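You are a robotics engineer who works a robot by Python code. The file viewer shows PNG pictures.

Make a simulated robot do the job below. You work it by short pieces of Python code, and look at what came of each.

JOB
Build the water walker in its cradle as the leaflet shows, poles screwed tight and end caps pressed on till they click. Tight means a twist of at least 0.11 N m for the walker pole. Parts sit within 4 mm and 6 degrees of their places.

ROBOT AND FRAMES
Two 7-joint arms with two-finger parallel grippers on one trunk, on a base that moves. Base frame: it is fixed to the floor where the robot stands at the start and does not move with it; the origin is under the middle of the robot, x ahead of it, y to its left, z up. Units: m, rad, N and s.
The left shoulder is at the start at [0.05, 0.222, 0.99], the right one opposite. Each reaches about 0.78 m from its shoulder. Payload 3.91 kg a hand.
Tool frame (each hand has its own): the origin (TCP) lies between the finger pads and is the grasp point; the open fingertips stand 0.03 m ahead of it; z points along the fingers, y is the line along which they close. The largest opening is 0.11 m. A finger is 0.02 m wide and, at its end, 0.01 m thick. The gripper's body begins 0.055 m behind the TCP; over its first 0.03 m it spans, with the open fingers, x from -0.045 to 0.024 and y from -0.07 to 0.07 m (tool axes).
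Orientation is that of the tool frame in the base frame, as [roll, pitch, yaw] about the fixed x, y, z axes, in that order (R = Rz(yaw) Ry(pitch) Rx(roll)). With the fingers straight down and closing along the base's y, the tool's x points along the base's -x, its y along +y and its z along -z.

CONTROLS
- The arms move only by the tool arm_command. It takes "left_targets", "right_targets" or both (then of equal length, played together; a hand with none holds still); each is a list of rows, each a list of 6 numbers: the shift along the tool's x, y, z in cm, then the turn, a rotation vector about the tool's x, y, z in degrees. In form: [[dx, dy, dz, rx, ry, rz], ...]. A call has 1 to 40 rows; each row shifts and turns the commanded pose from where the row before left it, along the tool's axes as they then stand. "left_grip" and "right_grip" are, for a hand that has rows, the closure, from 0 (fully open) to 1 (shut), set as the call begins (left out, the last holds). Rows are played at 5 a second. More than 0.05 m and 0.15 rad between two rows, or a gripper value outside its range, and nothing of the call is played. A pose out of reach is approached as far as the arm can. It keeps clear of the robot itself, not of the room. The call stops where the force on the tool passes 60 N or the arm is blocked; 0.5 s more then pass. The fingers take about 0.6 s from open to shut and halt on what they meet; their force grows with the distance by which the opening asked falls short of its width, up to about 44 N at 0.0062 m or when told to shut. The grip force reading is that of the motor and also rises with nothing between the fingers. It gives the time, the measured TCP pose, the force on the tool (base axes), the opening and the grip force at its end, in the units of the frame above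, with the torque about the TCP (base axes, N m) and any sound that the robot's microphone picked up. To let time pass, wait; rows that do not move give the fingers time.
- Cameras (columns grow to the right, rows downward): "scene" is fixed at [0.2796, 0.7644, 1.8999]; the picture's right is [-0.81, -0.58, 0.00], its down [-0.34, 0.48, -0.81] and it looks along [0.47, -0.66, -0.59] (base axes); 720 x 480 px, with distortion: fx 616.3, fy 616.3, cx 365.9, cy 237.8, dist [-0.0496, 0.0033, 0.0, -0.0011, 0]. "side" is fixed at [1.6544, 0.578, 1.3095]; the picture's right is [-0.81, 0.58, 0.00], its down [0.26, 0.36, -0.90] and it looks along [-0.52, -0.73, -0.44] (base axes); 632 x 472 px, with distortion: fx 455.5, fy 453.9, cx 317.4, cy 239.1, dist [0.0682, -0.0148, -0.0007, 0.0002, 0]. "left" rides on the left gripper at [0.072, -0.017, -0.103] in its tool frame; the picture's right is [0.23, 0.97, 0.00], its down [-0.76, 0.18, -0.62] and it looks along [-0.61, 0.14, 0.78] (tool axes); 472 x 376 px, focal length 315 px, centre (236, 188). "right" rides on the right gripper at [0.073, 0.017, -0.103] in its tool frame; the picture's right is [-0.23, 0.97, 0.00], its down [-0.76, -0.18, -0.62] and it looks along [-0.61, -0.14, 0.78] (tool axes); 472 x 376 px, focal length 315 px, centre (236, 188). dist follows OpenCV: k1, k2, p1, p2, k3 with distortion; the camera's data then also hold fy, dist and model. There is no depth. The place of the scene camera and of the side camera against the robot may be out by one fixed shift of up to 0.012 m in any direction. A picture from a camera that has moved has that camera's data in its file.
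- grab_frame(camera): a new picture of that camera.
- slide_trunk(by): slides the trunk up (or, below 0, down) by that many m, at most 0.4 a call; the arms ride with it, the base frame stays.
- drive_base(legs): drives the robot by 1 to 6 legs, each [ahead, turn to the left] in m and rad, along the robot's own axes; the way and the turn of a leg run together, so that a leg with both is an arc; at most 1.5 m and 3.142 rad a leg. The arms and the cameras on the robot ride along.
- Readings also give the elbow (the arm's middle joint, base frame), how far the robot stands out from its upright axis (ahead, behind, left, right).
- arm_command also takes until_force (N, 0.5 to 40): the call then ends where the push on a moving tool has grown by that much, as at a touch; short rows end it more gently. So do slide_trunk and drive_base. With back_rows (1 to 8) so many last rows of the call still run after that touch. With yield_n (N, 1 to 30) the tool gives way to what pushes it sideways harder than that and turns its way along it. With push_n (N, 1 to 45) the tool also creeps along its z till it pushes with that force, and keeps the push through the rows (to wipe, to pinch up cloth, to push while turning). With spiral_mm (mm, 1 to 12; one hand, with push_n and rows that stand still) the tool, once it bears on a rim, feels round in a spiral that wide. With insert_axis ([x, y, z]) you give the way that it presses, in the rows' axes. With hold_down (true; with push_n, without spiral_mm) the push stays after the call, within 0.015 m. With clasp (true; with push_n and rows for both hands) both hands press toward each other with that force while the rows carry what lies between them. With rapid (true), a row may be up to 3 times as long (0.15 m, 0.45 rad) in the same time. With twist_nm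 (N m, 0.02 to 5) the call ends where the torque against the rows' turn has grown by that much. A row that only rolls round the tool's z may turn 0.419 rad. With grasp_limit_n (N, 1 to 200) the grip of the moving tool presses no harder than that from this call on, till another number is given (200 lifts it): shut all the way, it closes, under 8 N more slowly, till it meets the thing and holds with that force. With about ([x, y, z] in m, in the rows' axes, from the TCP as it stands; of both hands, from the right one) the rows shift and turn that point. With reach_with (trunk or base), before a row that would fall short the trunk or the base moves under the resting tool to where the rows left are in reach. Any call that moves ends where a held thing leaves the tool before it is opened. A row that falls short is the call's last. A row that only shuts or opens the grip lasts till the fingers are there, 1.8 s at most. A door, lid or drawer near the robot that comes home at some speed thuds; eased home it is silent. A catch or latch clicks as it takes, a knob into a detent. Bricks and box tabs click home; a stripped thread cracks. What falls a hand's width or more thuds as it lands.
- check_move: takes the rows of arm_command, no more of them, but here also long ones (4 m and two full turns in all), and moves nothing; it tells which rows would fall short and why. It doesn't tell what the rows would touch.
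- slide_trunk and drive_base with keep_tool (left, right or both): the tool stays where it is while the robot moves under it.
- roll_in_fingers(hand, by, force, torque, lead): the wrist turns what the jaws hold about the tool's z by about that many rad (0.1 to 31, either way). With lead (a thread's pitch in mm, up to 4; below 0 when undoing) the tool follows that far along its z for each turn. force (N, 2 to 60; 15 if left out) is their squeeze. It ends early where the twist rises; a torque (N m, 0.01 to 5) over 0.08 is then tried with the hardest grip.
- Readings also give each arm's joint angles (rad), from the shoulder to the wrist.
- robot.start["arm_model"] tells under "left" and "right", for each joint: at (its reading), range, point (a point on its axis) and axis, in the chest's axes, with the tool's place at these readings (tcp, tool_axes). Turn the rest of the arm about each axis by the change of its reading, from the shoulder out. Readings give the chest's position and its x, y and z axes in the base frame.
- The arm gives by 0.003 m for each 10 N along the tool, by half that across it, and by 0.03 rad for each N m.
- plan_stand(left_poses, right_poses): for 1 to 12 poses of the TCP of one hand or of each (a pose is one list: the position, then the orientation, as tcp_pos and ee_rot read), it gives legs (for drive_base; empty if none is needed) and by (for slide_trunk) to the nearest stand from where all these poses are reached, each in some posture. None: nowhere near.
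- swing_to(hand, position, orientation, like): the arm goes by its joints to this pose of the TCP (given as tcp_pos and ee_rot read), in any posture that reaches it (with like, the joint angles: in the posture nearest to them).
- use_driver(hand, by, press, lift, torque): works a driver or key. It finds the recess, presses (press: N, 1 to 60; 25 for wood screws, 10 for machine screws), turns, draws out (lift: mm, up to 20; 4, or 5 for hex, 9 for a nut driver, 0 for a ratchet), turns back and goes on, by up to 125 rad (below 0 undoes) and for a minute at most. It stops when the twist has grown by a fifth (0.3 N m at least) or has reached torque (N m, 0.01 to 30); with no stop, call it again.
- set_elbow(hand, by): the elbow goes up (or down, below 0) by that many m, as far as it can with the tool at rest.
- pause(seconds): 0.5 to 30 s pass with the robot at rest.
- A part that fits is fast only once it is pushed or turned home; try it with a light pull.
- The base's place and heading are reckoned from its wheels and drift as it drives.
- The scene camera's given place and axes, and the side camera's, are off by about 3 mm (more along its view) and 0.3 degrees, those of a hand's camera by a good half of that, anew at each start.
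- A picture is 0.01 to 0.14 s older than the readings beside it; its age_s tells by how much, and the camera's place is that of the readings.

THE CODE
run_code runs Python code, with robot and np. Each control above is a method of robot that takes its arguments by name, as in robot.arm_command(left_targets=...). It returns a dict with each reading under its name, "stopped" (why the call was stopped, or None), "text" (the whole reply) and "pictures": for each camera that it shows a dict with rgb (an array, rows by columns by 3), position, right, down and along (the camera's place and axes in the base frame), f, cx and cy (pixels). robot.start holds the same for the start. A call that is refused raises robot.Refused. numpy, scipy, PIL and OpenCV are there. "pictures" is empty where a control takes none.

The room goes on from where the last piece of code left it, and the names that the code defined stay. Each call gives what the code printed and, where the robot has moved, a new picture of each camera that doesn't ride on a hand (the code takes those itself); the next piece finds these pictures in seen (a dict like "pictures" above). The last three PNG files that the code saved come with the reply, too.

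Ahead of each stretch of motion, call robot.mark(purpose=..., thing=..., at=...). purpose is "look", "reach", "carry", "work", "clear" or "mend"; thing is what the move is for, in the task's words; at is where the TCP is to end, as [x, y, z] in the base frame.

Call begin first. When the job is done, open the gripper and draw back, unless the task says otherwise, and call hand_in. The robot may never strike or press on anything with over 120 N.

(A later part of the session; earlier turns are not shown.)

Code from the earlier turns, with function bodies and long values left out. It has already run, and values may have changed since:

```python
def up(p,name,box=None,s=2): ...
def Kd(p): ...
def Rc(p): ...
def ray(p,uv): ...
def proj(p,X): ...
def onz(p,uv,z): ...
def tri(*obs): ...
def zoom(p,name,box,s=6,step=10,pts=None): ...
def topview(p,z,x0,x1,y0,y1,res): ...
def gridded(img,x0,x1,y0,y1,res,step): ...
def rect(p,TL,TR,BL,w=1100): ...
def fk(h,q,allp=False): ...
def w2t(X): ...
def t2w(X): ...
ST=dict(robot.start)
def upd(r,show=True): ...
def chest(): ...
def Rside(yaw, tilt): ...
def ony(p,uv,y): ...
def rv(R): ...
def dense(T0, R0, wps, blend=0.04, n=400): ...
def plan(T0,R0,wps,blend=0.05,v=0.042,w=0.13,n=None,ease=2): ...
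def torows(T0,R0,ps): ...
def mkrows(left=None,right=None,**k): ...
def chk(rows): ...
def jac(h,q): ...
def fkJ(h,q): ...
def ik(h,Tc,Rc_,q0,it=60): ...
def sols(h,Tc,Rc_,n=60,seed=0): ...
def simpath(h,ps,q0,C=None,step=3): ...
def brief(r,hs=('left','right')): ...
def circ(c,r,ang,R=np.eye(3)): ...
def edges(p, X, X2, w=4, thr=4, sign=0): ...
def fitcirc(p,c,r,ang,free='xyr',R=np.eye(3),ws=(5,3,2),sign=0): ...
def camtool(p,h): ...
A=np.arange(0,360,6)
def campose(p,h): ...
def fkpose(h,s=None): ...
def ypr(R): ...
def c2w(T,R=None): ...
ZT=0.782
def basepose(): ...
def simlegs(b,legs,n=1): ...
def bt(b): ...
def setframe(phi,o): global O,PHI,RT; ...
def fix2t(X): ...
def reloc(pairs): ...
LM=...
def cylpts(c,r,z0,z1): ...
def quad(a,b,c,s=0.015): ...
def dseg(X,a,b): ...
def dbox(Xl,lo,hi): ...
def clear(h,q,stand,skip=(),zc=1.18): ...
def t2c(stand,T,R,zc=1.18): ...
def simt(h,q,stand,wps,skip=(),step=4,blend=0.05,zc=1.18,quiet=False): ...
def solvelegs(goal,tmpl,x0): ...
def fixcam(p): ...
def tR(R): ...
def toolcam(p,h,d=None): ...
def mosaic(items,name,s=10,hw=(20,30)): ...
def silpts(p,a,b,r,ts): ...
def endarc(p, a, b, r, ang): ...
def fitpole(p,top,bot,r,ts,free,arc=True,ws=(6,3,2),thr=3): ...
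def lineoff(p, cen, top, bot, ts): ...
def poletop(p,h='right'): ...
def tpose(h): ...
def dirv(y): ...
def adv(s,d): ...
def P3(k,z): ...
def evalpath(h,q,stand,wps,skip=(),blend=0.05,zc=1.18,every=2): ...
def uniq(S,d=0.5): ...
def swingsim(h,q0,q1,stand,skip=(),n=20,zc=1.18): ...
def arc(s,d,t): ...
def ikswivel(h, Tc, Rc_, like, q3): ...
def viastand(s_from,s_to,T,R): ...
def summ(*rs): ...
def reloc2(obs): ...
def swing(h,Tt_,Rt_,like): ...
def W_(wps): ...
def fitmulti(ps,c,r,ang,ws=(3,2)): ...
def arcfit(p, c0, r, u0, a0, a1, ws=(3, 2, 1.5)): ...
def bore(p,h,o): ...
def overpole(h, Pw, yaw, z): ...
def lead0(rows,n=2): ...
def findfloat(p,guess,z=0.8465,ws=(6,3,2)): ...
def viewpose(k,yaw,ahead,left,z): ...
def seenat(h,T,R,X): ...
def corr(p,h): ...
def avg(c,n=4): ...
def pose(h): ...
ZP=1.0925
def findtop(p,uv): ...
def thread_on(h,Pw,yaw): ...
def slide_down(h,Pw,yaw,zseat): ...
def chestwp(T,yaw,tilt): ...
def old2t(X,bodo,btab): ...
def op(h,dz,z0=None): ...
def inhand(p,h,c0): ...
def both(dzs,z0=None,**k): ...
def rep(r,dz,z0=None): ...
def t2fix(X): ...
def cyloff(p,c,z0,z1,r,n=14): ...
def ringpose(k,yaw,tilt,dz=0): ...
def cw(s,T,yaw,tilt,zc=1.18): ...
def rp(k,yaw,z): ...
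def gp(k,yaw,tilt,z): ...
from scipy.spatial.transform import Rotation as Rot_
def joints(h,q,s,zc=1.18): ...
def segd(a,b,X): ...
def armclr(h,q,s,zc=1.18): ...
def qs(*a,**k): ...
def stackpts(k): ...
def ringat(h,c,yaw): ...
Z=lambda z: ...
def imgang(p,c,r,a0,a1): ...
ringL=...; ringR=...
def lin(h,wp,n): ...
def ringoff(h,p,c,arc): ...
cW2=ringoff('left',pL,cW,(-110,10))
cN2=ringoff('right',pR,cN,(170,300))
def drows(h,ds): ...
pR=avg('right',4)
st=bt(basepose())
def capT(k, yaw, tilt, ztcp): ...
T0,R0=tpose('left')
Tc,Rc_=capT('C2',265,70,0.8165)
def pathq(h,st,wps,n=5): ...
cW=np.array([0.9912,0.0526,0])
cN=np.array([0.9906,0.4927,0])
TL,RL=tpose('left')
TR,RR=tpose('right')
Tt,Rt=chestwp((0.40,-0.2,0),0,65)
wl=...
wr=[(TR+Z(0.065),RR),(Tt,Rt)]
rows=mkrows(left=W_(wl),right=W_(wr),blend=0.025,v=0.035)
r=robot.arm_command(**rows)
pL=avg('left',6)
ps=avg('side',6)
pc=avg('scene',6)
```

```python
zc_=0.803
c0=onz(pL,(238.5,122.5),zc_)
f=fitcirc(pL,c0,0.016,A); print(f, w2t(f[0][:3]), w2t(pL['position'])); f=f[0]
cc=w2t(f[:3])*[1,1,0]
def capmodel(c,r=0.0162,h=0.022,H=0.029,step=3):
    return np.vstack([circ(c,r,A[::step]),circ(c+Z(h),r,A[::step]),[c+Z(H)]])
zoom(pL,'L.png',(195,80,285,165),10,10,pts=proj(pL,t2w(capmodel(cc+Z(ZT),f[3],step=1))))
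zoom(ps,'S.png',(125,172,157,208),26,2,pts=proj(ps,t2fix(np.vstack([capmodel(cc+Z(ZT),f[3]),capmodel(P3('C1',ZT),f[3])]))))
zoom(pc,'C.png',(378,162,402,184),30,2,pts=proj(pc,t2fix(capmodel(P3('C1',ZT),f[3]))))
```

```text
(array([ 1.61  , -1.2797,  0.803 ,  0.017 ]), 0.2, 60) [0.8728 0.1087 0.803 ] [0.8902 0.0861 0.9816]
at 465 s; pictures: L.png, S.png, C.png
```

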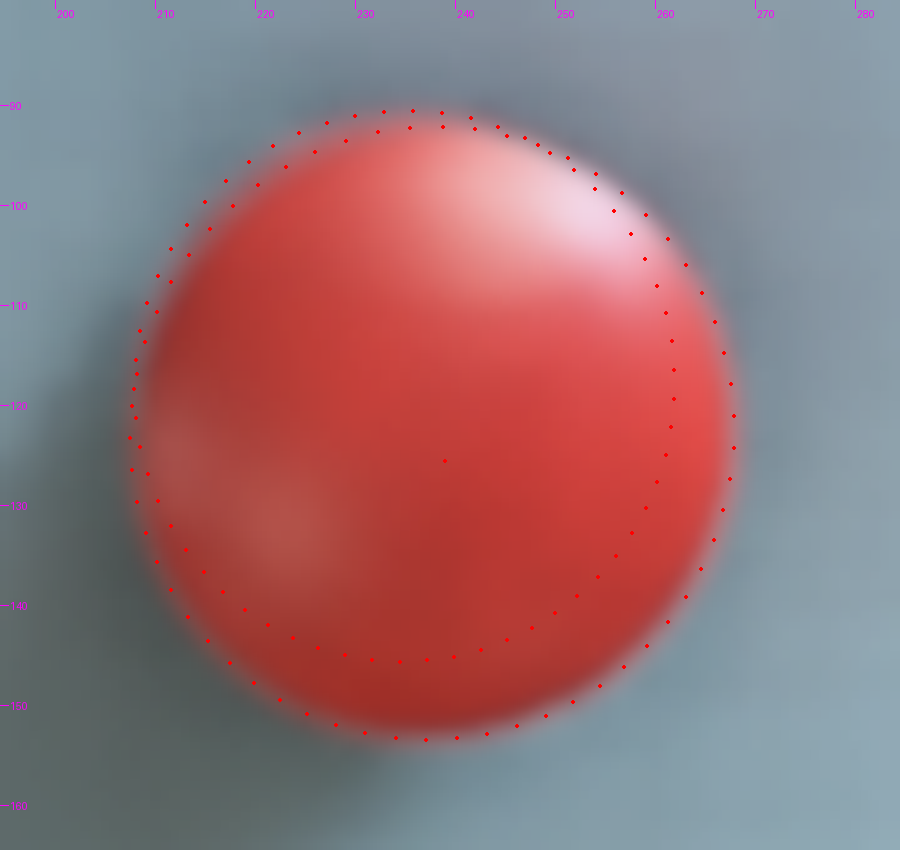

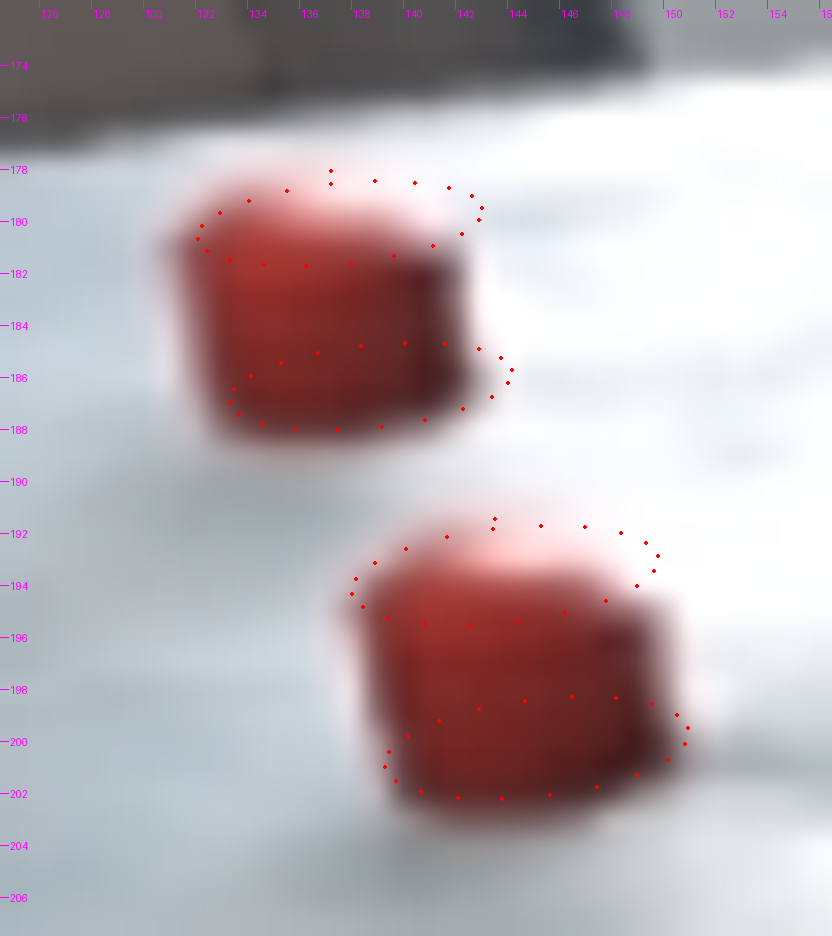

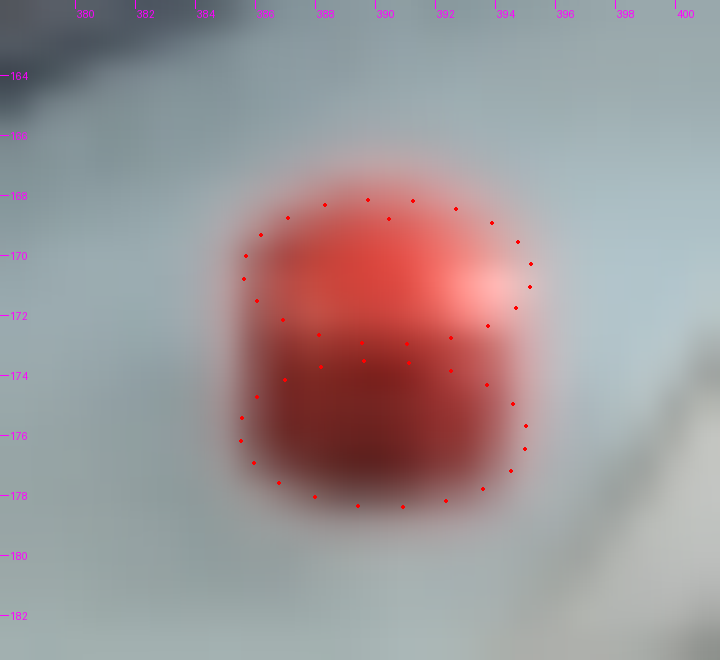

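```python
LM['C2']=cc+Z(0.803)
def capT(k,yaw,tilt,ztcp):
    R=Rside(yaw,tilt); c=P3(k,ZT+0.015); u=(ztcp-c[2])/-R[2,2]
    return c-u*R[:,2],R
Tc,Rc_=capT('C2',265,70,0.817)
robot.mark(purpose='reach',thing='end cap',at=[float(x) for x in t2w(Tc)])
rows=mkrows(left=W_([(Tc,Rc_)]),v=0.012)
r=robot.arm_command(**rows,left_grip=0.52); upd(r,False); brief(r,('left',)); print(r['stopped'])
pL=avg('left',6)
f=fitcirc(pL,t2w(P3('C2',0.805)),0.0168,A)[0]; print(w2t(f[:3]),f[3])
Tg,Rg=pose('left'); print(Rg.T@(f[:3]-Z(0.008)-Tg), tpose('left'))
up(pL,'L.png')
```

```text
t: 466.4
left_tcp_pos: [1.6096, -1.2734, 0.8159]
left_ee_rot: [3.138, -0.353, -1.648]
left_contact_force: [-0.5, -0.7, 0.5]
left_moment: [-0.01, -0.01, -0.01]
left_grip_width: 0.0527
left_grasp_force: 0.1
left_joint angles: [1.246, 0.635, -1.648, 0.651, 1.25, -1.162, -1.595]
left_elbow: [1.8759, -1.1639, 1.097]
left joints allow a turn about the tool's z of: [1.396, -4.538]
robot x, y, heading: [2.125, -0.7549, -3.032]
stands out: [0.625, 0.293, 0.52, 0.515]
chest position: [2.1239, -0.7533, 1.1799]
None
[0.8715 0.1083 0.805 ] 0.016627485730209883
[-0.0001 -0.0011  0.021 ] (array([0.8711, 0.1155, 0.8168]), array([[-0.0792, -0.9963, -0.0321],
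       [-0.9356,  0.0854, -0.3427],
       [ 0.3442,  0.0029, -0.9389]]))
at 466 s; pictures: scene, side, L.png
```

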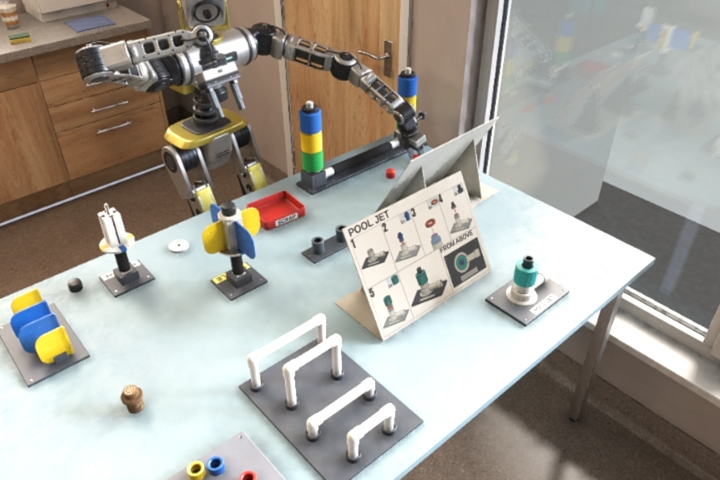

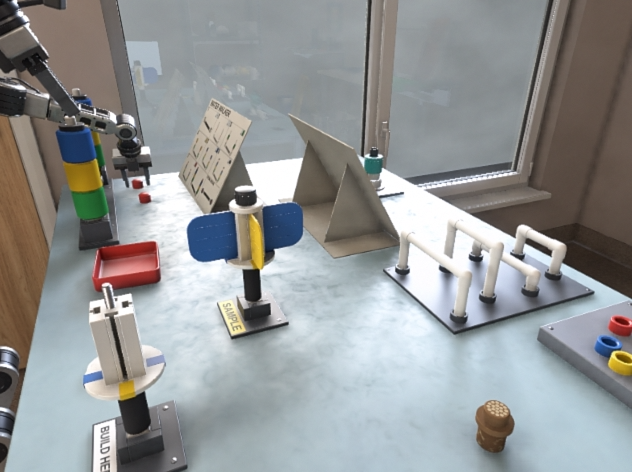

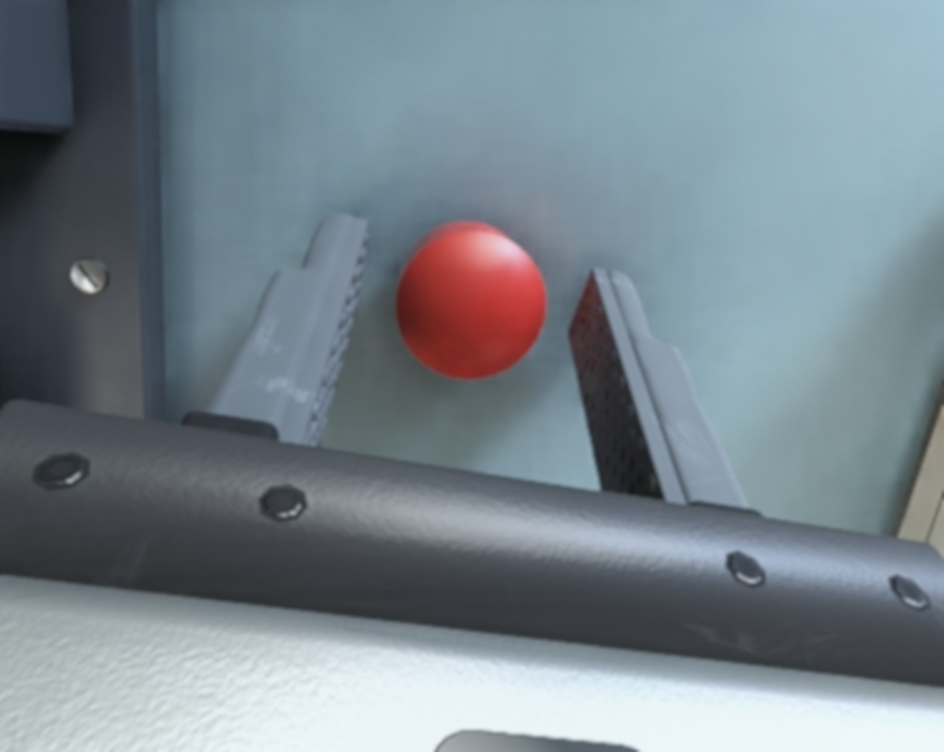

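```python
r=robot.arm_command(left_targets=[[0]*6],left_grip=1.0,grasp_limit_n=200); upd(r,False); brief(r,('left',))
pL=avg('left',6)
def capinhand(p,k):
    c0=t2w(P3(k,0.806))
    f=fitcirc(p,c0,0.0165,imgang(p,c0,0.0165,215,300),free='xy')[0]
    f=fitcirc(p,f[:3],0.0165,imgang(p,c0,0.0165,160,60),ws=(3,2,1.5))[0]
    fb=fitcirc(p,f[:3]-Z(0.024),f[3],imgang(p,c0,0.0165,85,130),free='xy',ws=(2,1.5))[0]
    print('top',w2t(f[:3]),f[3],'bottom',w2t(fb[:3]))
    Tg,Rg=pose('left')
    zoom(p,'L.png',(185,100,285,200),9,10,pts=proj(p,np.vstack([circ(f[:3],f[3],A),circ(f[:3]-Z(0.024),f[3],A)])))
    return Rg.T@(f[:3]-Z(0.024)-Tg), Rg.T@Z(1.0), f[3]
capB,capA,capr=capinhand(pL,'C2'); print(capB,capA)
st=bt(basepose())
def capat(c,yaw):
    R=Rside(yaw,70); return (np.array(c,float)-R@capB,R)
T0,R0=tpose('left'); YC=240
wl=[(T0+np.array([0,0.008,0.04]),R0),(T0+np.array([0,0.035,0.15]),R0),(np.array([0.885,0.165,1.16]),Rside(255,70)),capat(cW+Z(ZP+0.04),YC),capat(cW+Z(ZP+0.007),YC)]
simt('left',ST['left_joint angles'],st,[(T0,R0)]+wl,step=3,blend=0.03)
```

```text
t: 467.0
left_tcp_pos: [1.6095, -1.2732, 0.8158]
left_ee_rot: [3.138, -0.353, -1.648]
left_contact_force: [-0.3, 0.8, -0.8]
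left_mean force: [0.11, -0.28, 0.14]
left_moment: [0.02, 0.01, 0.02]
left_grip_width: 0.0325
left_grasp_force: 44.4
left_joint angles: [1.246, 0.635, -1.648, 0.651, 1.248, -1.162, -1.595]
left_elbow: [1.8759, -1.1639, 1.097]
left joints allow a turn about the tool's z of: [1.396, -4.538]
robot x, y, heading: [2.125, -0.7549, -3.032]
stands out: [0.625, 0.293, 0.52, 0.515]
chest position: [2.1239, -0.7533, 1.1799]
top [0.8707 0.1081 0.806 ] 0.01652741108269978 bottom [0.8704 0.1082 0.782 ]
[-0.0049 -0.0004  0.0351] [ 0.3442  0.0031 -0.9389]
   0 [ 1.27  0.66 -1.65  0.72  1.24 -1.19 -1.56] e 0.000 [ 0.28  0.39 -0.07] (0.031, 'sW/fing')
   3 [ 1.47  0.79 -1.64  1.03  1.23 -1.44 -1.46] e 0.000 [ 0.27  0.42 -0.02] (0.054, 'fW/fing')
   6 [ 1.68  0.84 -1.6   1.16  1.27 -1.67 -1.54] e 0.000 [0.26 0.43 0.02] (0.058, 'fW/fing')
   9 [ 1.89  0.86 -1.55  1.17  1.3  -1.85 -1.75] e 0.000 [0.25 0.44 0.07] (0.075, 'pW/fing')
   12 [ 1.96  1.22 -1.53  1.39  1.3  -1.83 -2.1 ] e 0.000 [0.16 0.49 0.05] (0.049, 'pW/fing')
15 end [ 1.91  1.3  -1.55  1.46  1.31 -1.75 -2.11] elbow [0.14 0.5  0.03] maxerr 0.000 margin 0.16 jump 0.13 (0.031, 'sW/fing', 0)
at 467 s; pictures: scene, side, L.png
```

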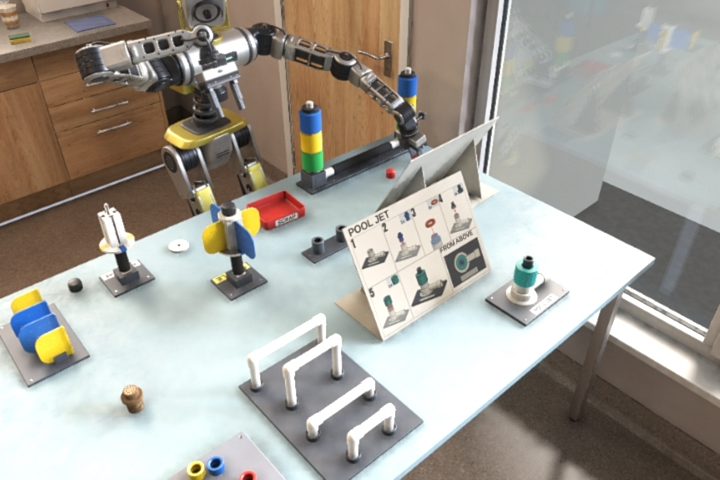

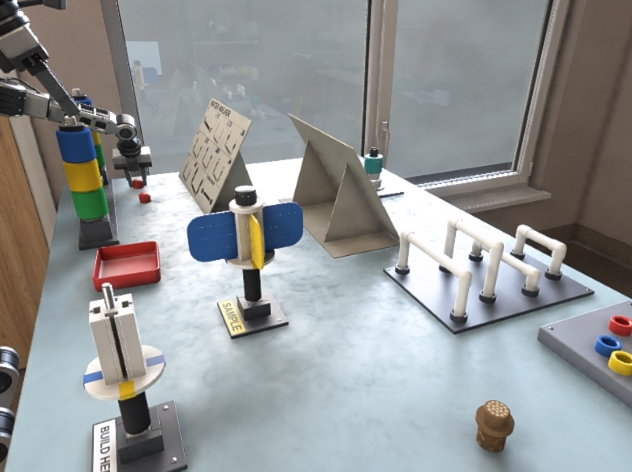

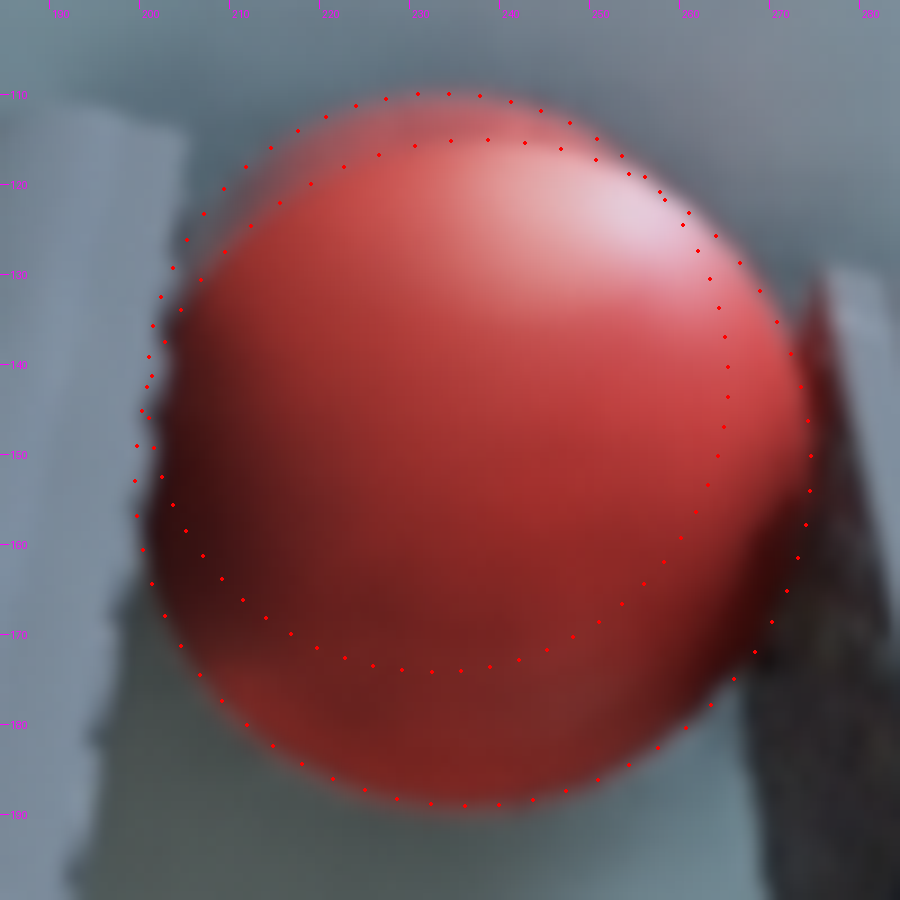

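```python
YC=235
wl=[(T0+np.array([0,0.008,0.04]),R0),(T0+np.array([0,0.035,0.15]),R0),(np.array([0.885,0.165,1.155]),Rside(255,70)),capat(cW+Z(ZP+0.032),YC),capat(cW+Z(ZP+0.006),YC)]
rows=mkrows(left=W_(wl),blend=0.025,v=0.035)
robot.mark(purpose='carry',thing='end cap',at=[float(x) for x in t2w(capat(cW+Z(ZP),YC)[0])])
if chk(rows):
    r=robot.arm_command(**rows); upd(r,False); brief(r,('left',)); print(r['stopped'])
    pL=avg('left',6)
    Tg,Rg=pose('left'); print(w2t(Tg+Rg@capB), Rg@capA)
    zoom(pL,'L.png',(150,55,320,215),6,10,pts=proj(pL,np.vstack([circ(t2w(cW+Z(1.075)),0.0253,A),circ(t2w(cW+Z(1.060)),0.035,A),circ(Tg+Rg@capB,capr,A),circ(Tg+Rg@(capB+0.024*capA),capr,A)])))
    pc=avg('scene',6); zoom(pc,'C.png',(385,35,435,90),16,5)
```

```text
17 rows: every row is in reach
t: 470.8
left_tcp_pos: [1.7296, -1.3311, 1.1324]
left_ee_rot: [-3.139, -0.349, -2.177]
left_contact_force: [-0.9, -0.2, -0.2]
left_moment: [0.01, 0.0, -0.01]
left_grip_width: 0.0325
left_grasp_force: 44.3
left_joint angles: [1.941, 1.3, -1.595, 1.443, 1.33, -1.716, -2.204]
left_elbow: [2.0365, -1.2678, 1.2153]
left joints allow a turn about the tool's z of: [0.698, -5.236]
robot x, y, heading: [2.125, -0.7549, -3.032]
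stands out: [0.5, 0.293, 0.59, 0.515]
chest position: [2.1238, -0.7526, 1.1789]
None
[0.9877 0.051  1.0997] [-0.0041  0.0013  1.    ]
at 471 s; pictures: scene, side, L.png, C.png
```

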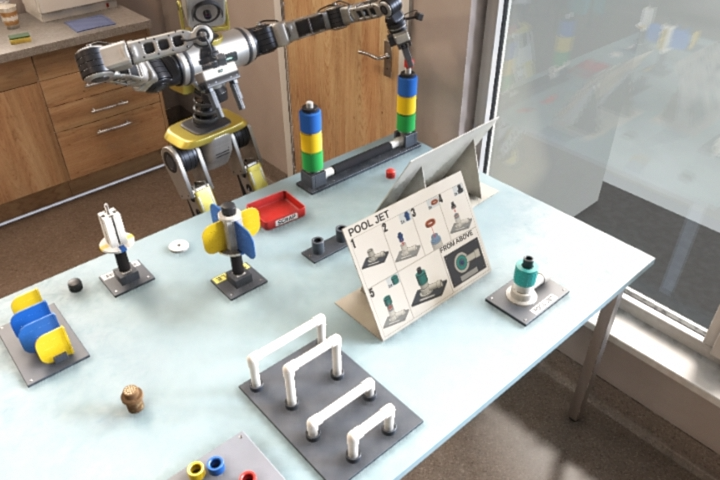

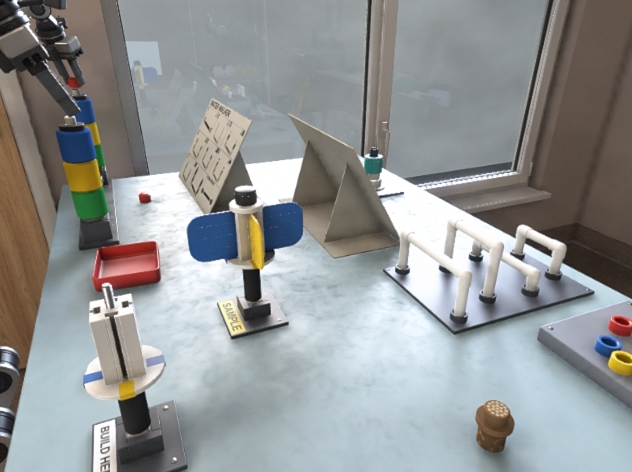

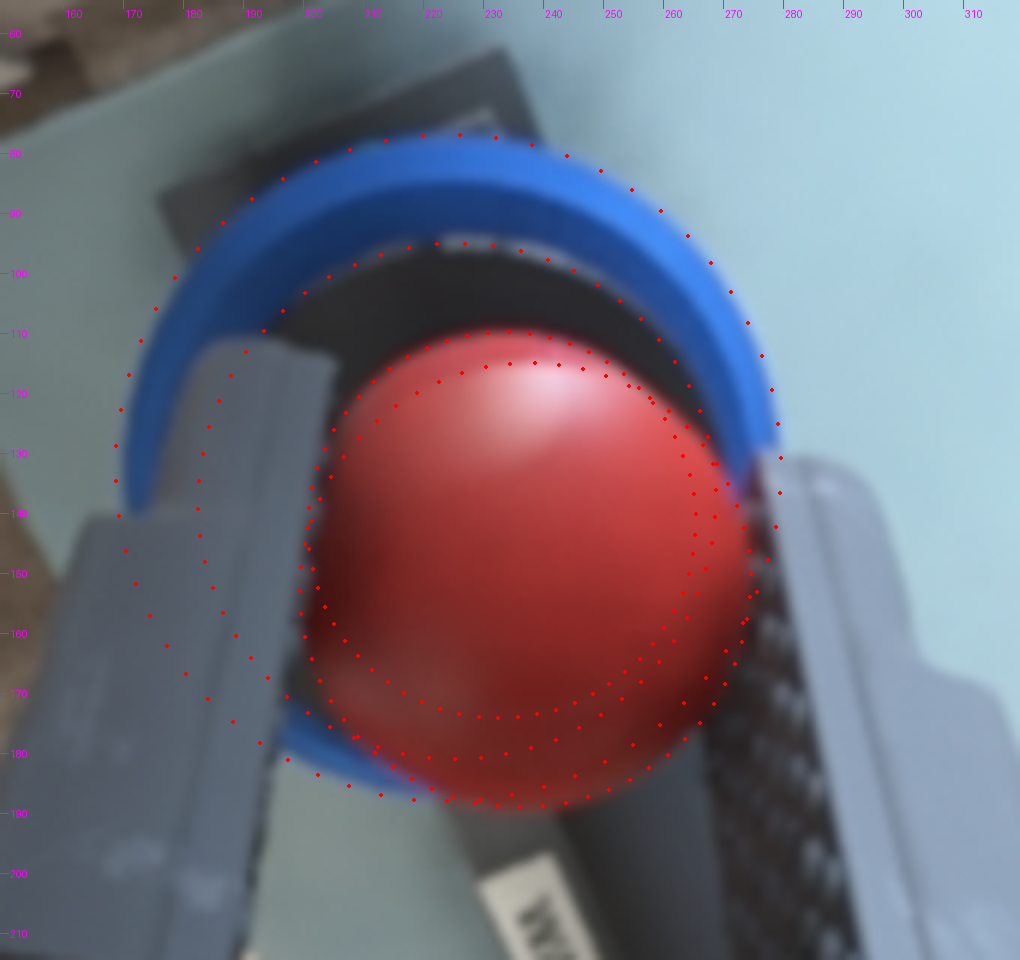

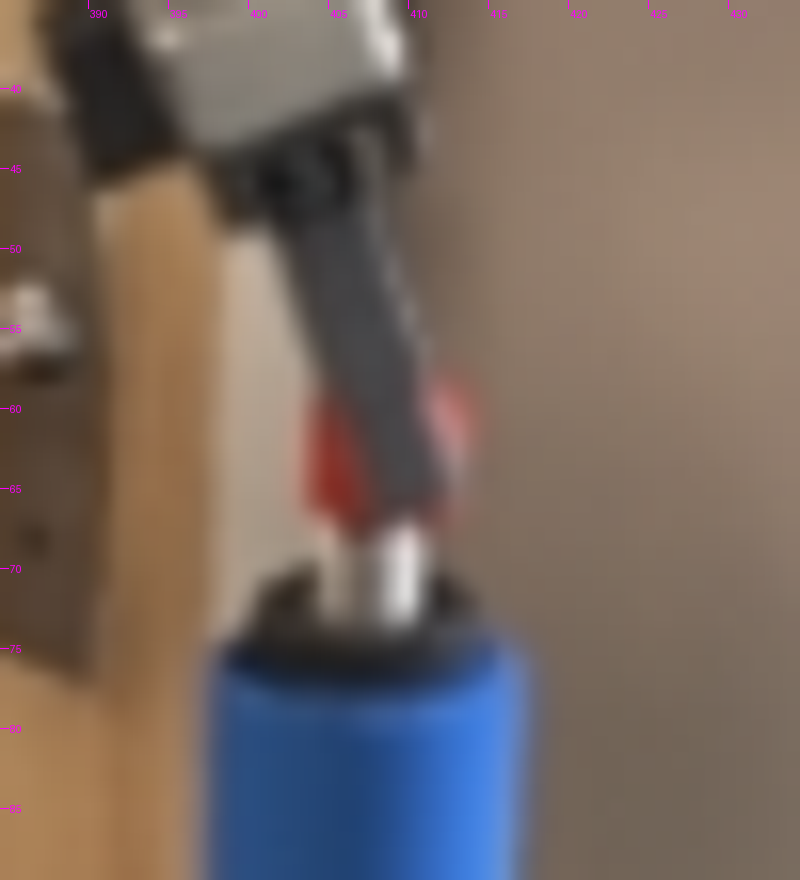

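```python
def capoff(p,c):
    c0=t2w(c+Z(1.075)); fr=fitcirc(p,c0,0.0251,imgang(p,c0,0.0251,25,130),free='xy',ws=(3,2,1.5))
    c1=t2w(c+Z(1.059)); ff=fitcirc(p,c1,0.035,np.r_[imgang(p,c1,0.035,10,175),imgang(p,c1,0.035,243,258)],ws=(3,2,1.5))
    c2=t2w(c+Z(1.063)); ft=fitcirc(p,c2,0.0305,imgang(p,c2,0.0305,15,140),ws=(3,2,1.5))
    Tg,Rg=pose('left'); cb=w2t(Tg+Rg@capB)
    print('ring',w2t(fr[0][:3]),fr[1],'float',w2t(ff[0][:3]),round(ff[0][3],4),'ftop',w2t(ft[0][:3]),round(ft[0][3],4),'cap',cb,'axis',Rg@capA)
    zoom(p,'L.png',(150,55,320,215),6,10,pts=proj(p,np.vstack([circ(fr[0][:3],0.0251,A),circ(ff[0][:3],ff[0][3],A),circ(Tg+Rg@capB,capr,A),circ(Tg+Rg@(capB+0.024*capA),capr,A)])))
    return (w2t(fr[0][:3])+w2t(ff[0][:3]))/2*[1,1,0],cb
c_,cb=capoff(pL,cW)
d=c_+Z(ZP+0.0015)-cb; print(d)
r=robot.arm_command(left_targets=drows('left',[d*[.5,.5,.3],d*[.5,.5,.4],d*[0,0,.3]]),until_force=6); upd(r,False); brief(r,('left',)); print(r['stopped'])
pL=avg('left',6); c_,cb=capoff(pL,cW); print(c_+Z(ZP)-cb)
```

```text
ring [0.9905 0.0532 1.075 ] 0.31 float [0.9909 0.0525 1.059 ] 0.0347 ftop [0.9909 0.0528 1.063 ] 0.0307 cap [0.9877 0.051  1.0997] axis [-0.0041  0.0013  1.    ]
[ 0.003   0.0019 -0.0057]
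t: 471.9
left_tcp_pos: [1.7329, -1.3281, 1.1282]
left_ee_rot: [-3.14, -0.347, -2.174]
left_contact_force: [-0.2, 0.6, -0.1]
left_moment: [-0.02, 0.02, 0.0]
left_grip_width: 0.0325
left_grasp_force: 44.0
left_joint angles: [1.932, 1.319, -1.595, 1.477, 1.332, -1.712, -2.187]
left_elbow: [2.0439, -1.2715, 1.212]
left joints allow a turn about the tool's z of: [0.698, -5.061]
robot x, y, heading: [2.125, -0.7549, -3.032]
stands out: [0.496, 0.293, 0.587, 0.515]
chest position: [2.1238, -0.7526, 1.1789]
None
ring [0.9919 0.0535 1.075 ] 0.28 float [0.9923 0.0526 1.059 ] 0.0344 ftop [0.9923 0.0528 1.063 ] 0.0305 cap [0.9928 0.0541 1.0935] axis [-0.0057 -0.0006  1.    ]
[-0.0007 -0.0011 -0.001 ]
at 472 s; pictures: scene, side, L.png
```

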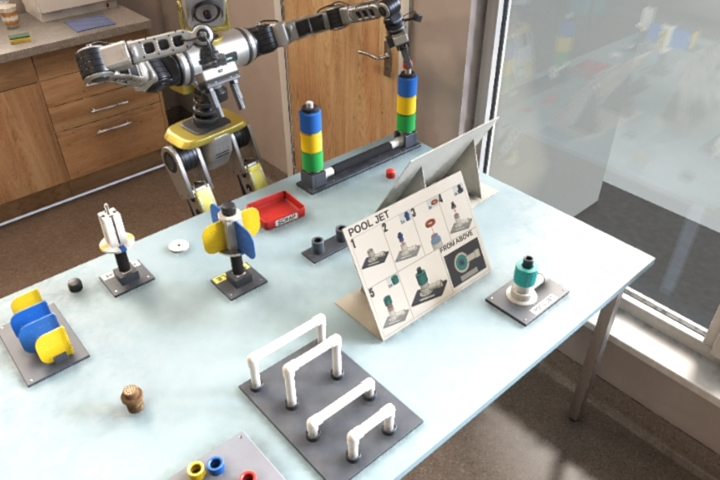

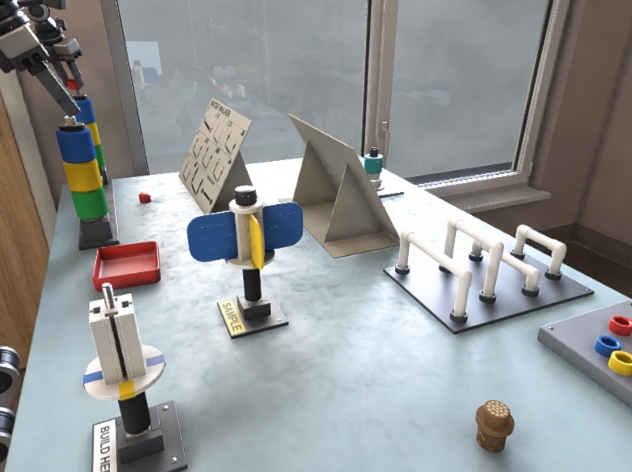

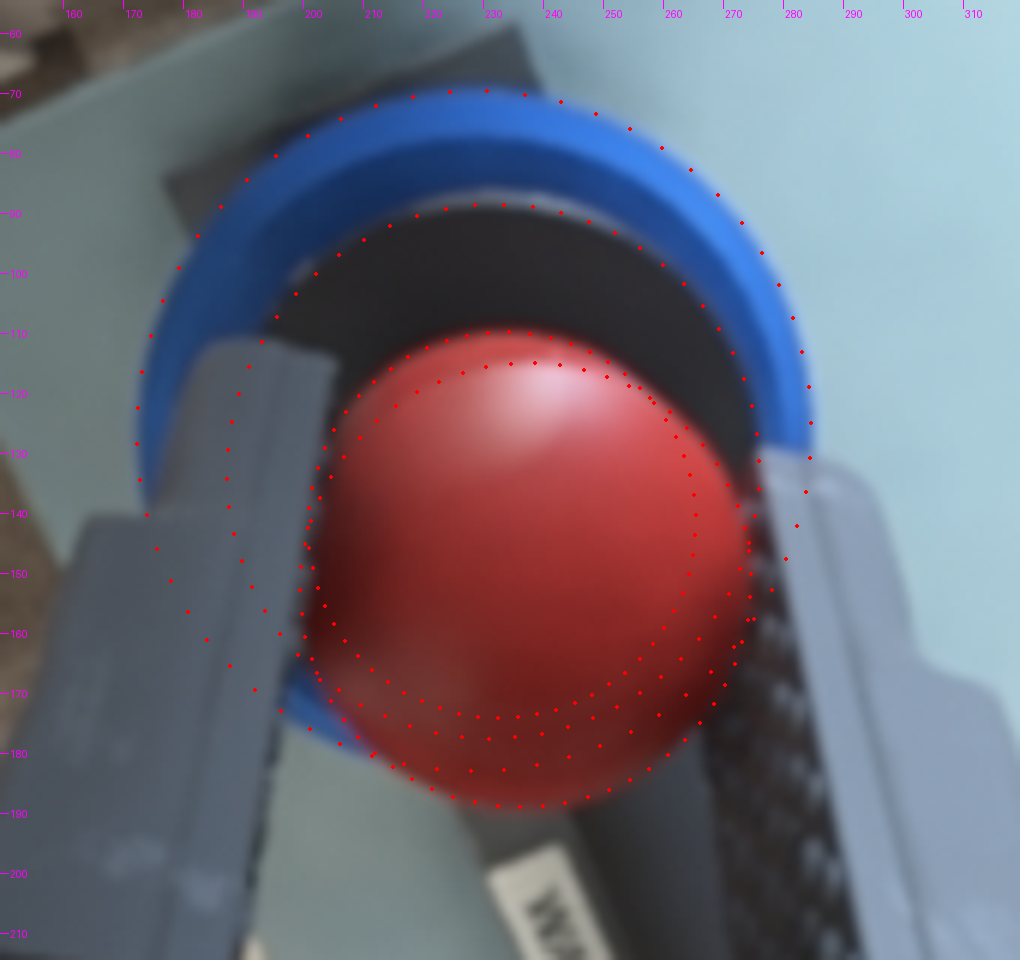

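```python
fw=dirv(YC)
ds=[np.array([-0.0006,-0.0009,-0.001])]+[Z(-0.0025)]*5+[Z(-0.0015)+0.17*0.0015*fw]*11
robot.mark(purpose='work',thing='end cap',at=[float(x) for x in pose('left')[0]-Z(0.018)])
r=robot.arm_command(left_targets=drows('left',ds),until_force=28); upd(r,False); print(r['text'])
pL=avg('left',6); c_,cb=capoff(pL,cW)
pc=avg('scene',6); zoom(pc,'C.png',(385,35,435,90),16,5)
```

```text
t: 475.7
left_tcp_pos: [1.7335, -1.3297, 1.1113]
left_ee_rot: [3.137, -0.364, -2.174]
left_contact_force: [1.2, -3.3, 27.3]
left_moment: [-0.09, -0.29, 0.0]
left_grip_width: 0.0325
left_grasp_force: 44.4
left_joint angles: [1.887, 1.342, -1.597, 1.499, 1.319, -1.655, -2.175]
left_elbow: [2.0477, -1.2723, 1.2049]
right_tcp_pos: [1.7056, -0.5985, 1.1795]
right_ee_rot: [-3.139, -0.443, -3.037]
right_contact_force: [0.1, -0.8, -0.3]
right_moment: [0.0, 0.0, 0.0]
right_grip_width: 0.0626
right_grasp_force: 0.1
right_joint angles: [2.365, 0.939, -1.831, 2.121, 1.761, -1.489, -1.991]
right_elbow: [1.8875, -0.3251, 1.3114]
left joints allow a turn about the tool's z of: [0.698, -5.061]
trunk travel left (down, up): [-0.422, 0.061]
robot x, y, heading: [2.125, -0.7549, -3.032]
stands out: [0.496, 0.293, 0.588, 0.517]
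chest position: [2.126, -0.7506, 1.179]
chest axes: [[-0.9941, -0.1082, 0.002], [0.1082, -0.9941, 0.0018], [0.0017, 0.002, 1.0]]
heard: snap
ring [0.9921 0.0531 1.075 ] 0.3 float [0.9927 0.0525 1.059 ] 0.0346 ftop [0.9927 0.0528 1.063 ] 0.0307 cap [0.9916 0.0522 1.0778] axis [0.0076 0.0106 0.9999]
at 476 s; pictures: scene, side, L.png, C.png
```

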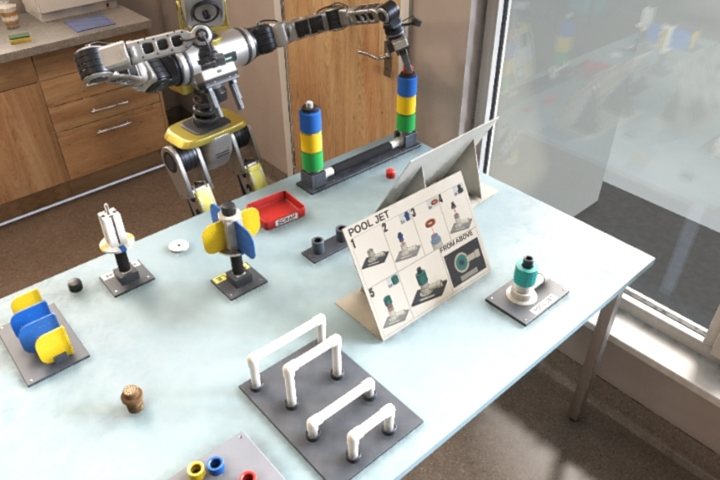

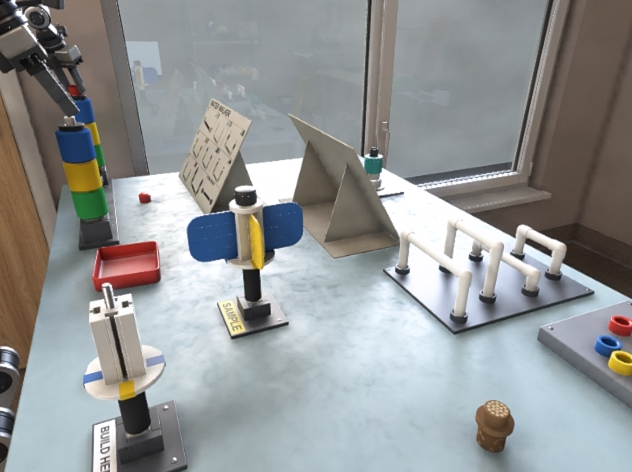

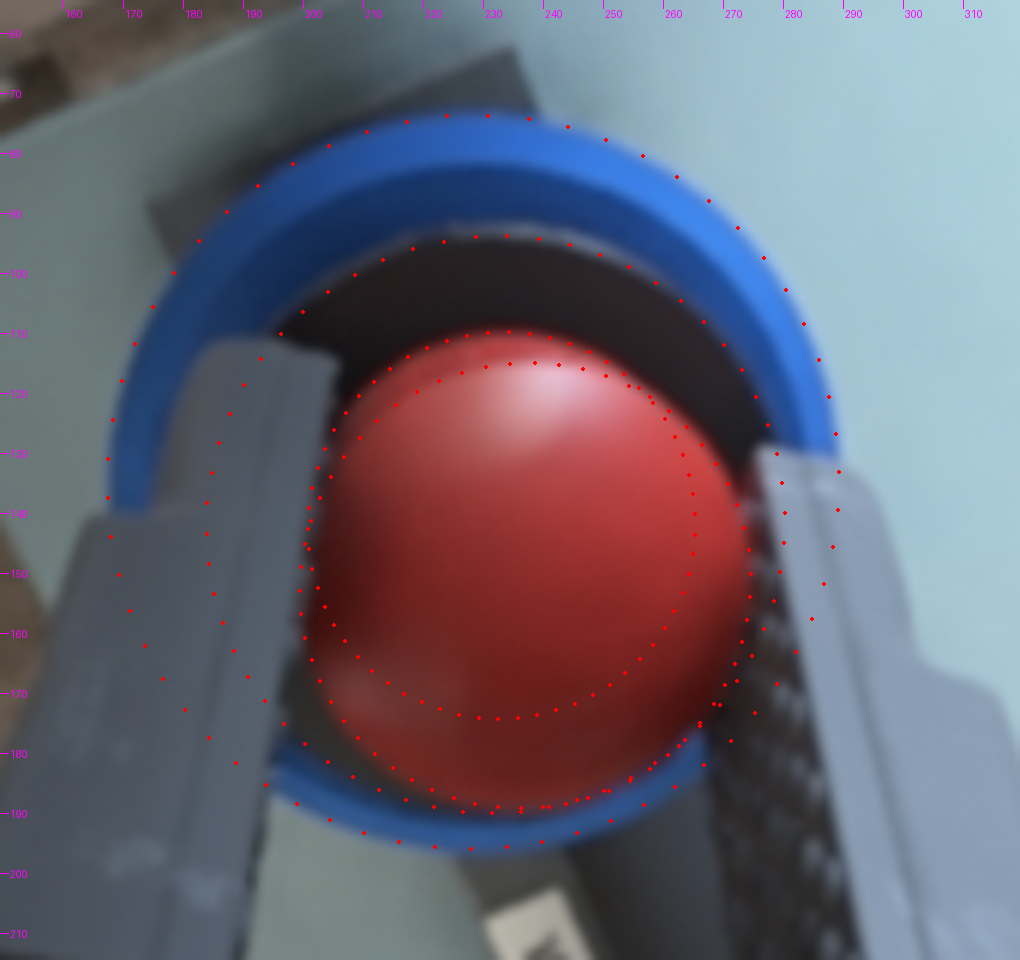

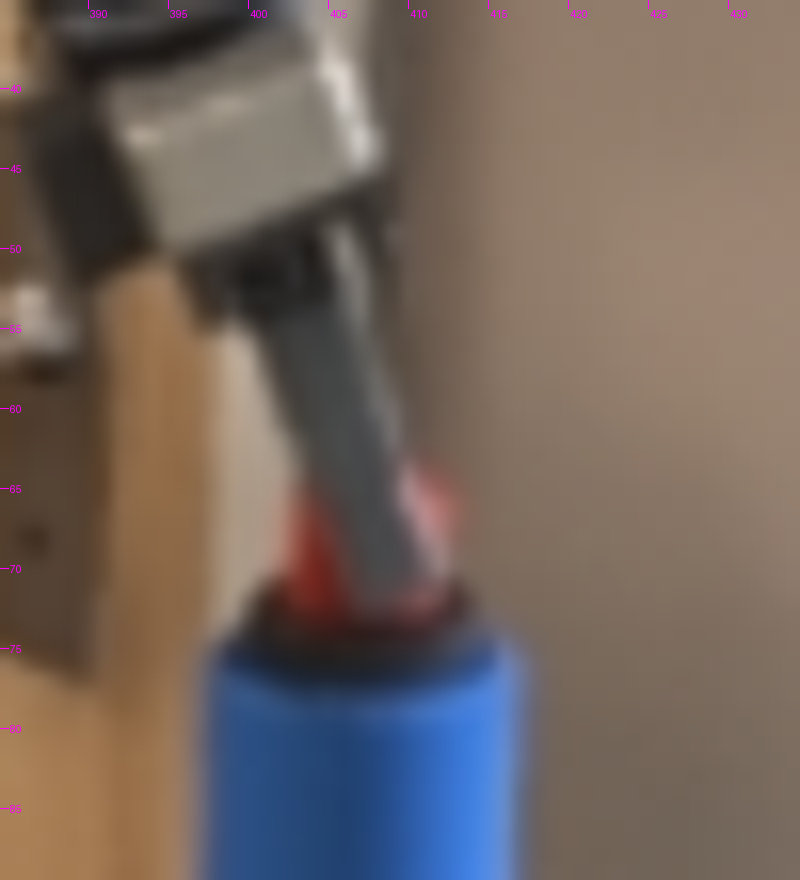

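```python
robot.mark(purpose='work',thing='end cap',at=[float(x) for x in pose('left')[0]+Z(0.001)])
u=Z(1.0)-0.17*fw
r=robot.arm_command(left_targets=drows('left',[0.001*u,0.001*u,Z(0),Z(0)])); upd(r,False); brief(r,('left',)); print(r['stopped'],r.get('heard'))
```

```text
t: 476.8
left_tcp_pos: [1.733, -1.3297, 1.1113]
left_ee_rot: [3.139, -0.364, -2.174]
left_contact_force: [0.2, -3.9, 21.6]
left_mean force: [0.46, -3.89, 21.85]
left_moment: [-0.14, -0.13, 0.04]
left_grip_width: 0.0325
left_grasp_force: 43.6
left_joint angles: [1.885, 1.339, -1.595, 1.497, 1.318, -1.656, -2.173]
left_elbow: [2.0472, -1.271, 1.2068]
left joints allow a turn about the tool's z of: [0.698, -5.061]
robot x, y, heading: [2.125, -0.7549, -3.032]
stands out: [0.496, 0.293, 0.588, 0.516]
chest position: [2.1258, -0.751, 1.1789]
None None
at 477 s; pictures: scene, side
```

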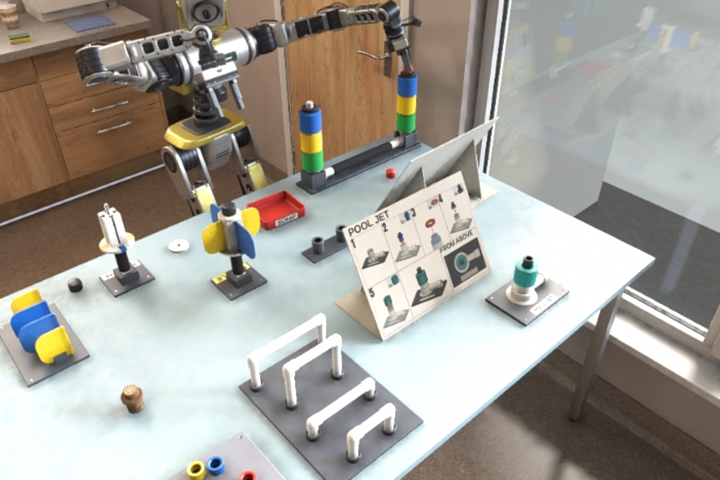

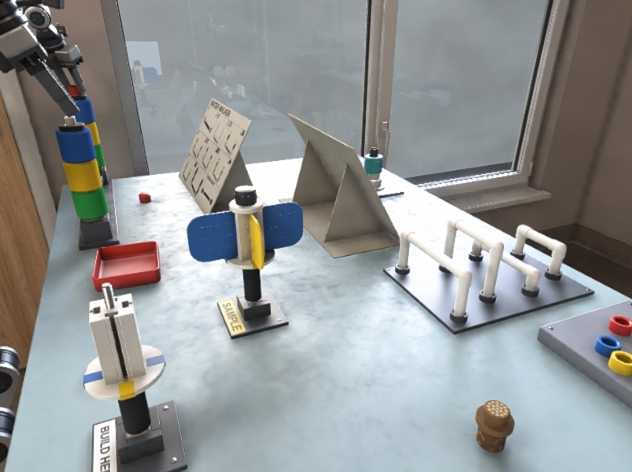

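```python
u=Z(1.0)-0.08*fw
r=robot.arm_command(left_targets=drows('left',[0.003*u,0.003*u,0.0025*u,0.0013*u,Z(0),Z(0)])); upd(r,False); brief(r,('left',)); print(r['stopped'],r.get('heard'))
pL=avg('left',6); c_,cb=capoff(pL,cW)
```

```text
t: 478.1
left_tcp_pos: [1.7312, -1.3295, 1.1116]
left_ee_rot: [3.139, -0.357, -2.172]
left_contact_force: [-0.3, 0.2, 2.4]
left_mean force: [-0.28, -0.56, 3.64]
left_moment: [-0.17, 0.25, -0.05]
left_grip_width: 0.0325
left_grasp_force: 44.6
left_joint angles: [1.887, 1.337, -1.592, 1.496, 1.319, -1.665, -2.175]
left_elbow: [2.0472, -1.271, 1.2068]
left joints allow a turn about the tool's z of: [0.698, -5.061]
robot x, y, heading: [2.125, -0.7549, -3.032]
stands out: [0.497, 0.293, 0.589, 0.515]
chest position: [2.1244, -0.7529, 1.1789]
None None
ring [0.991  0.0529 1.075 ] 0.31 float [0.9915 0.0523 1.059 ] 0.0345 ftop [0.9916 0.0526 1.063 ] 0.0307 cap [0.9903 0.0517 1.0771] axis [0.0025 0.0064 1.    ]
at 478 s; pictures: scene, side, L.png
```

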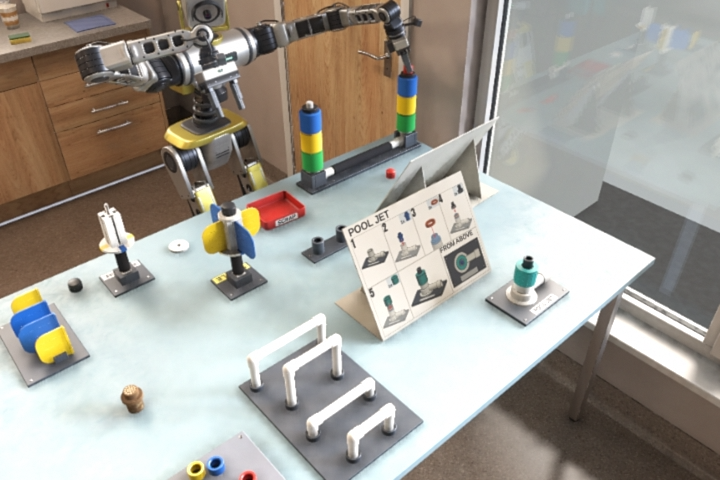

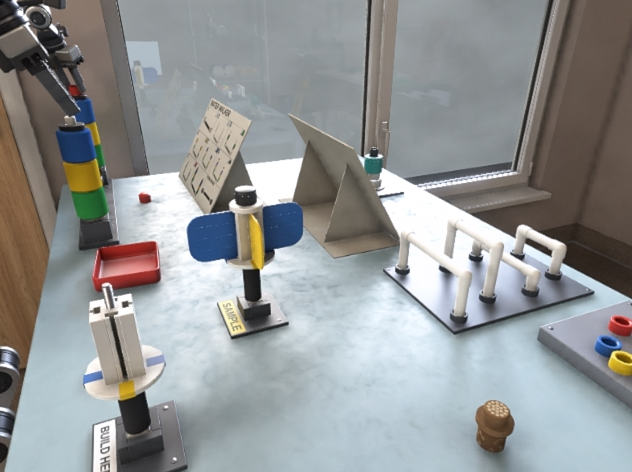

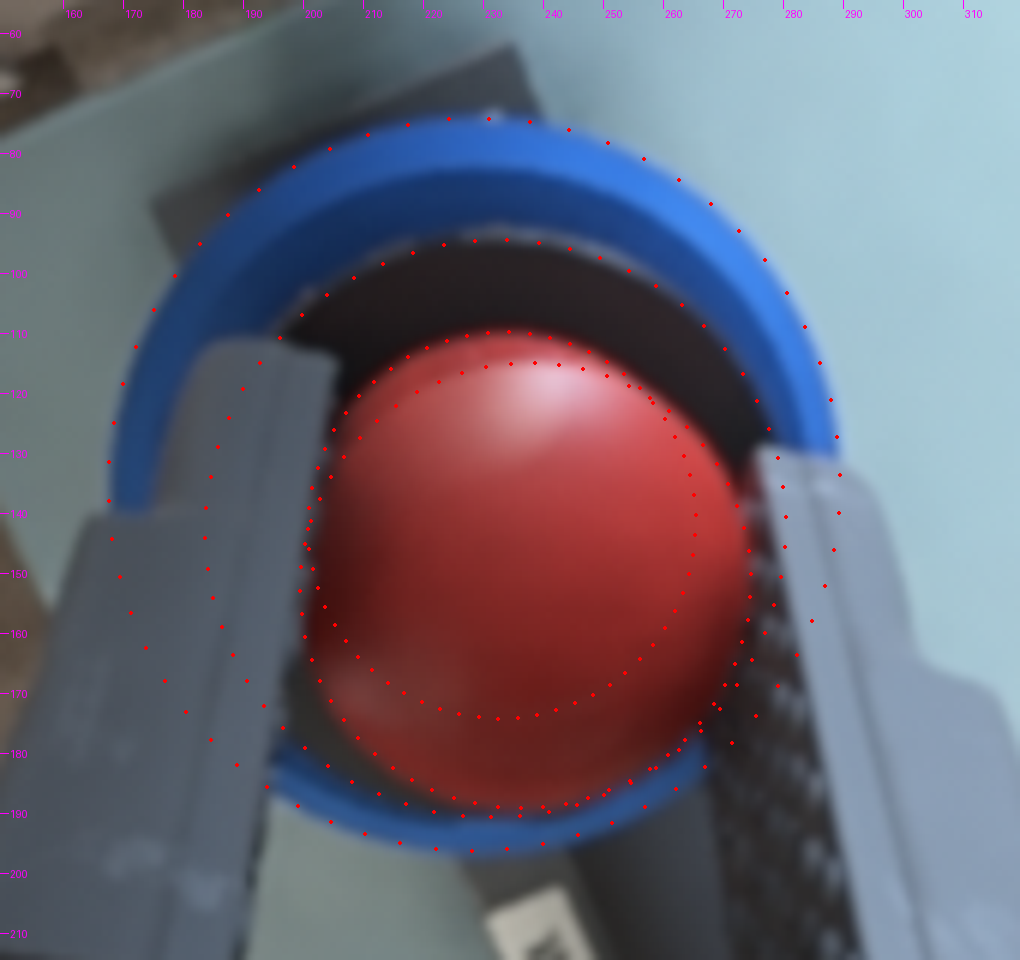

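```python
r=robot.arm_command(left_targets=drows('left',[0.002*u,0.002*u,Z(0),Z(0),Z(0)])); upd(r,False); brief(r,('left',)); print(r['stopped'],r.get('heard'))
```

```text
t: 479.2
left_tcp_pos: [1.7316, -1.3295, 1.1116]
left_ee_rot: [3.141, -0.357, -2.174]
left_contact_force: [-0.6, 0.0, -3.4]
left_mean force: [-1.08, -0.76, -2.33]
left_moment: [-0.16, 0.26, 0.0]
left_grip_width: 0.0325
left_grasp_force: 43.6
left_joint angles: [1.887, 1.339, -1.59, 1.499, 1.319, -1.667, -2.175]
left_elbow: [2.0472, -1.271, 1.2068]
left joints allow a turn about the tool's z of: [0.698, -5.061]
robot x, y, heading: [2.125, -0.7549, -3.032]
stands out: [0.497, 0.293, 0.589, 0.514]
chest position: [2.124, -0.7534, 1.179]
None None
at 479 s; pictures: scene, side
```

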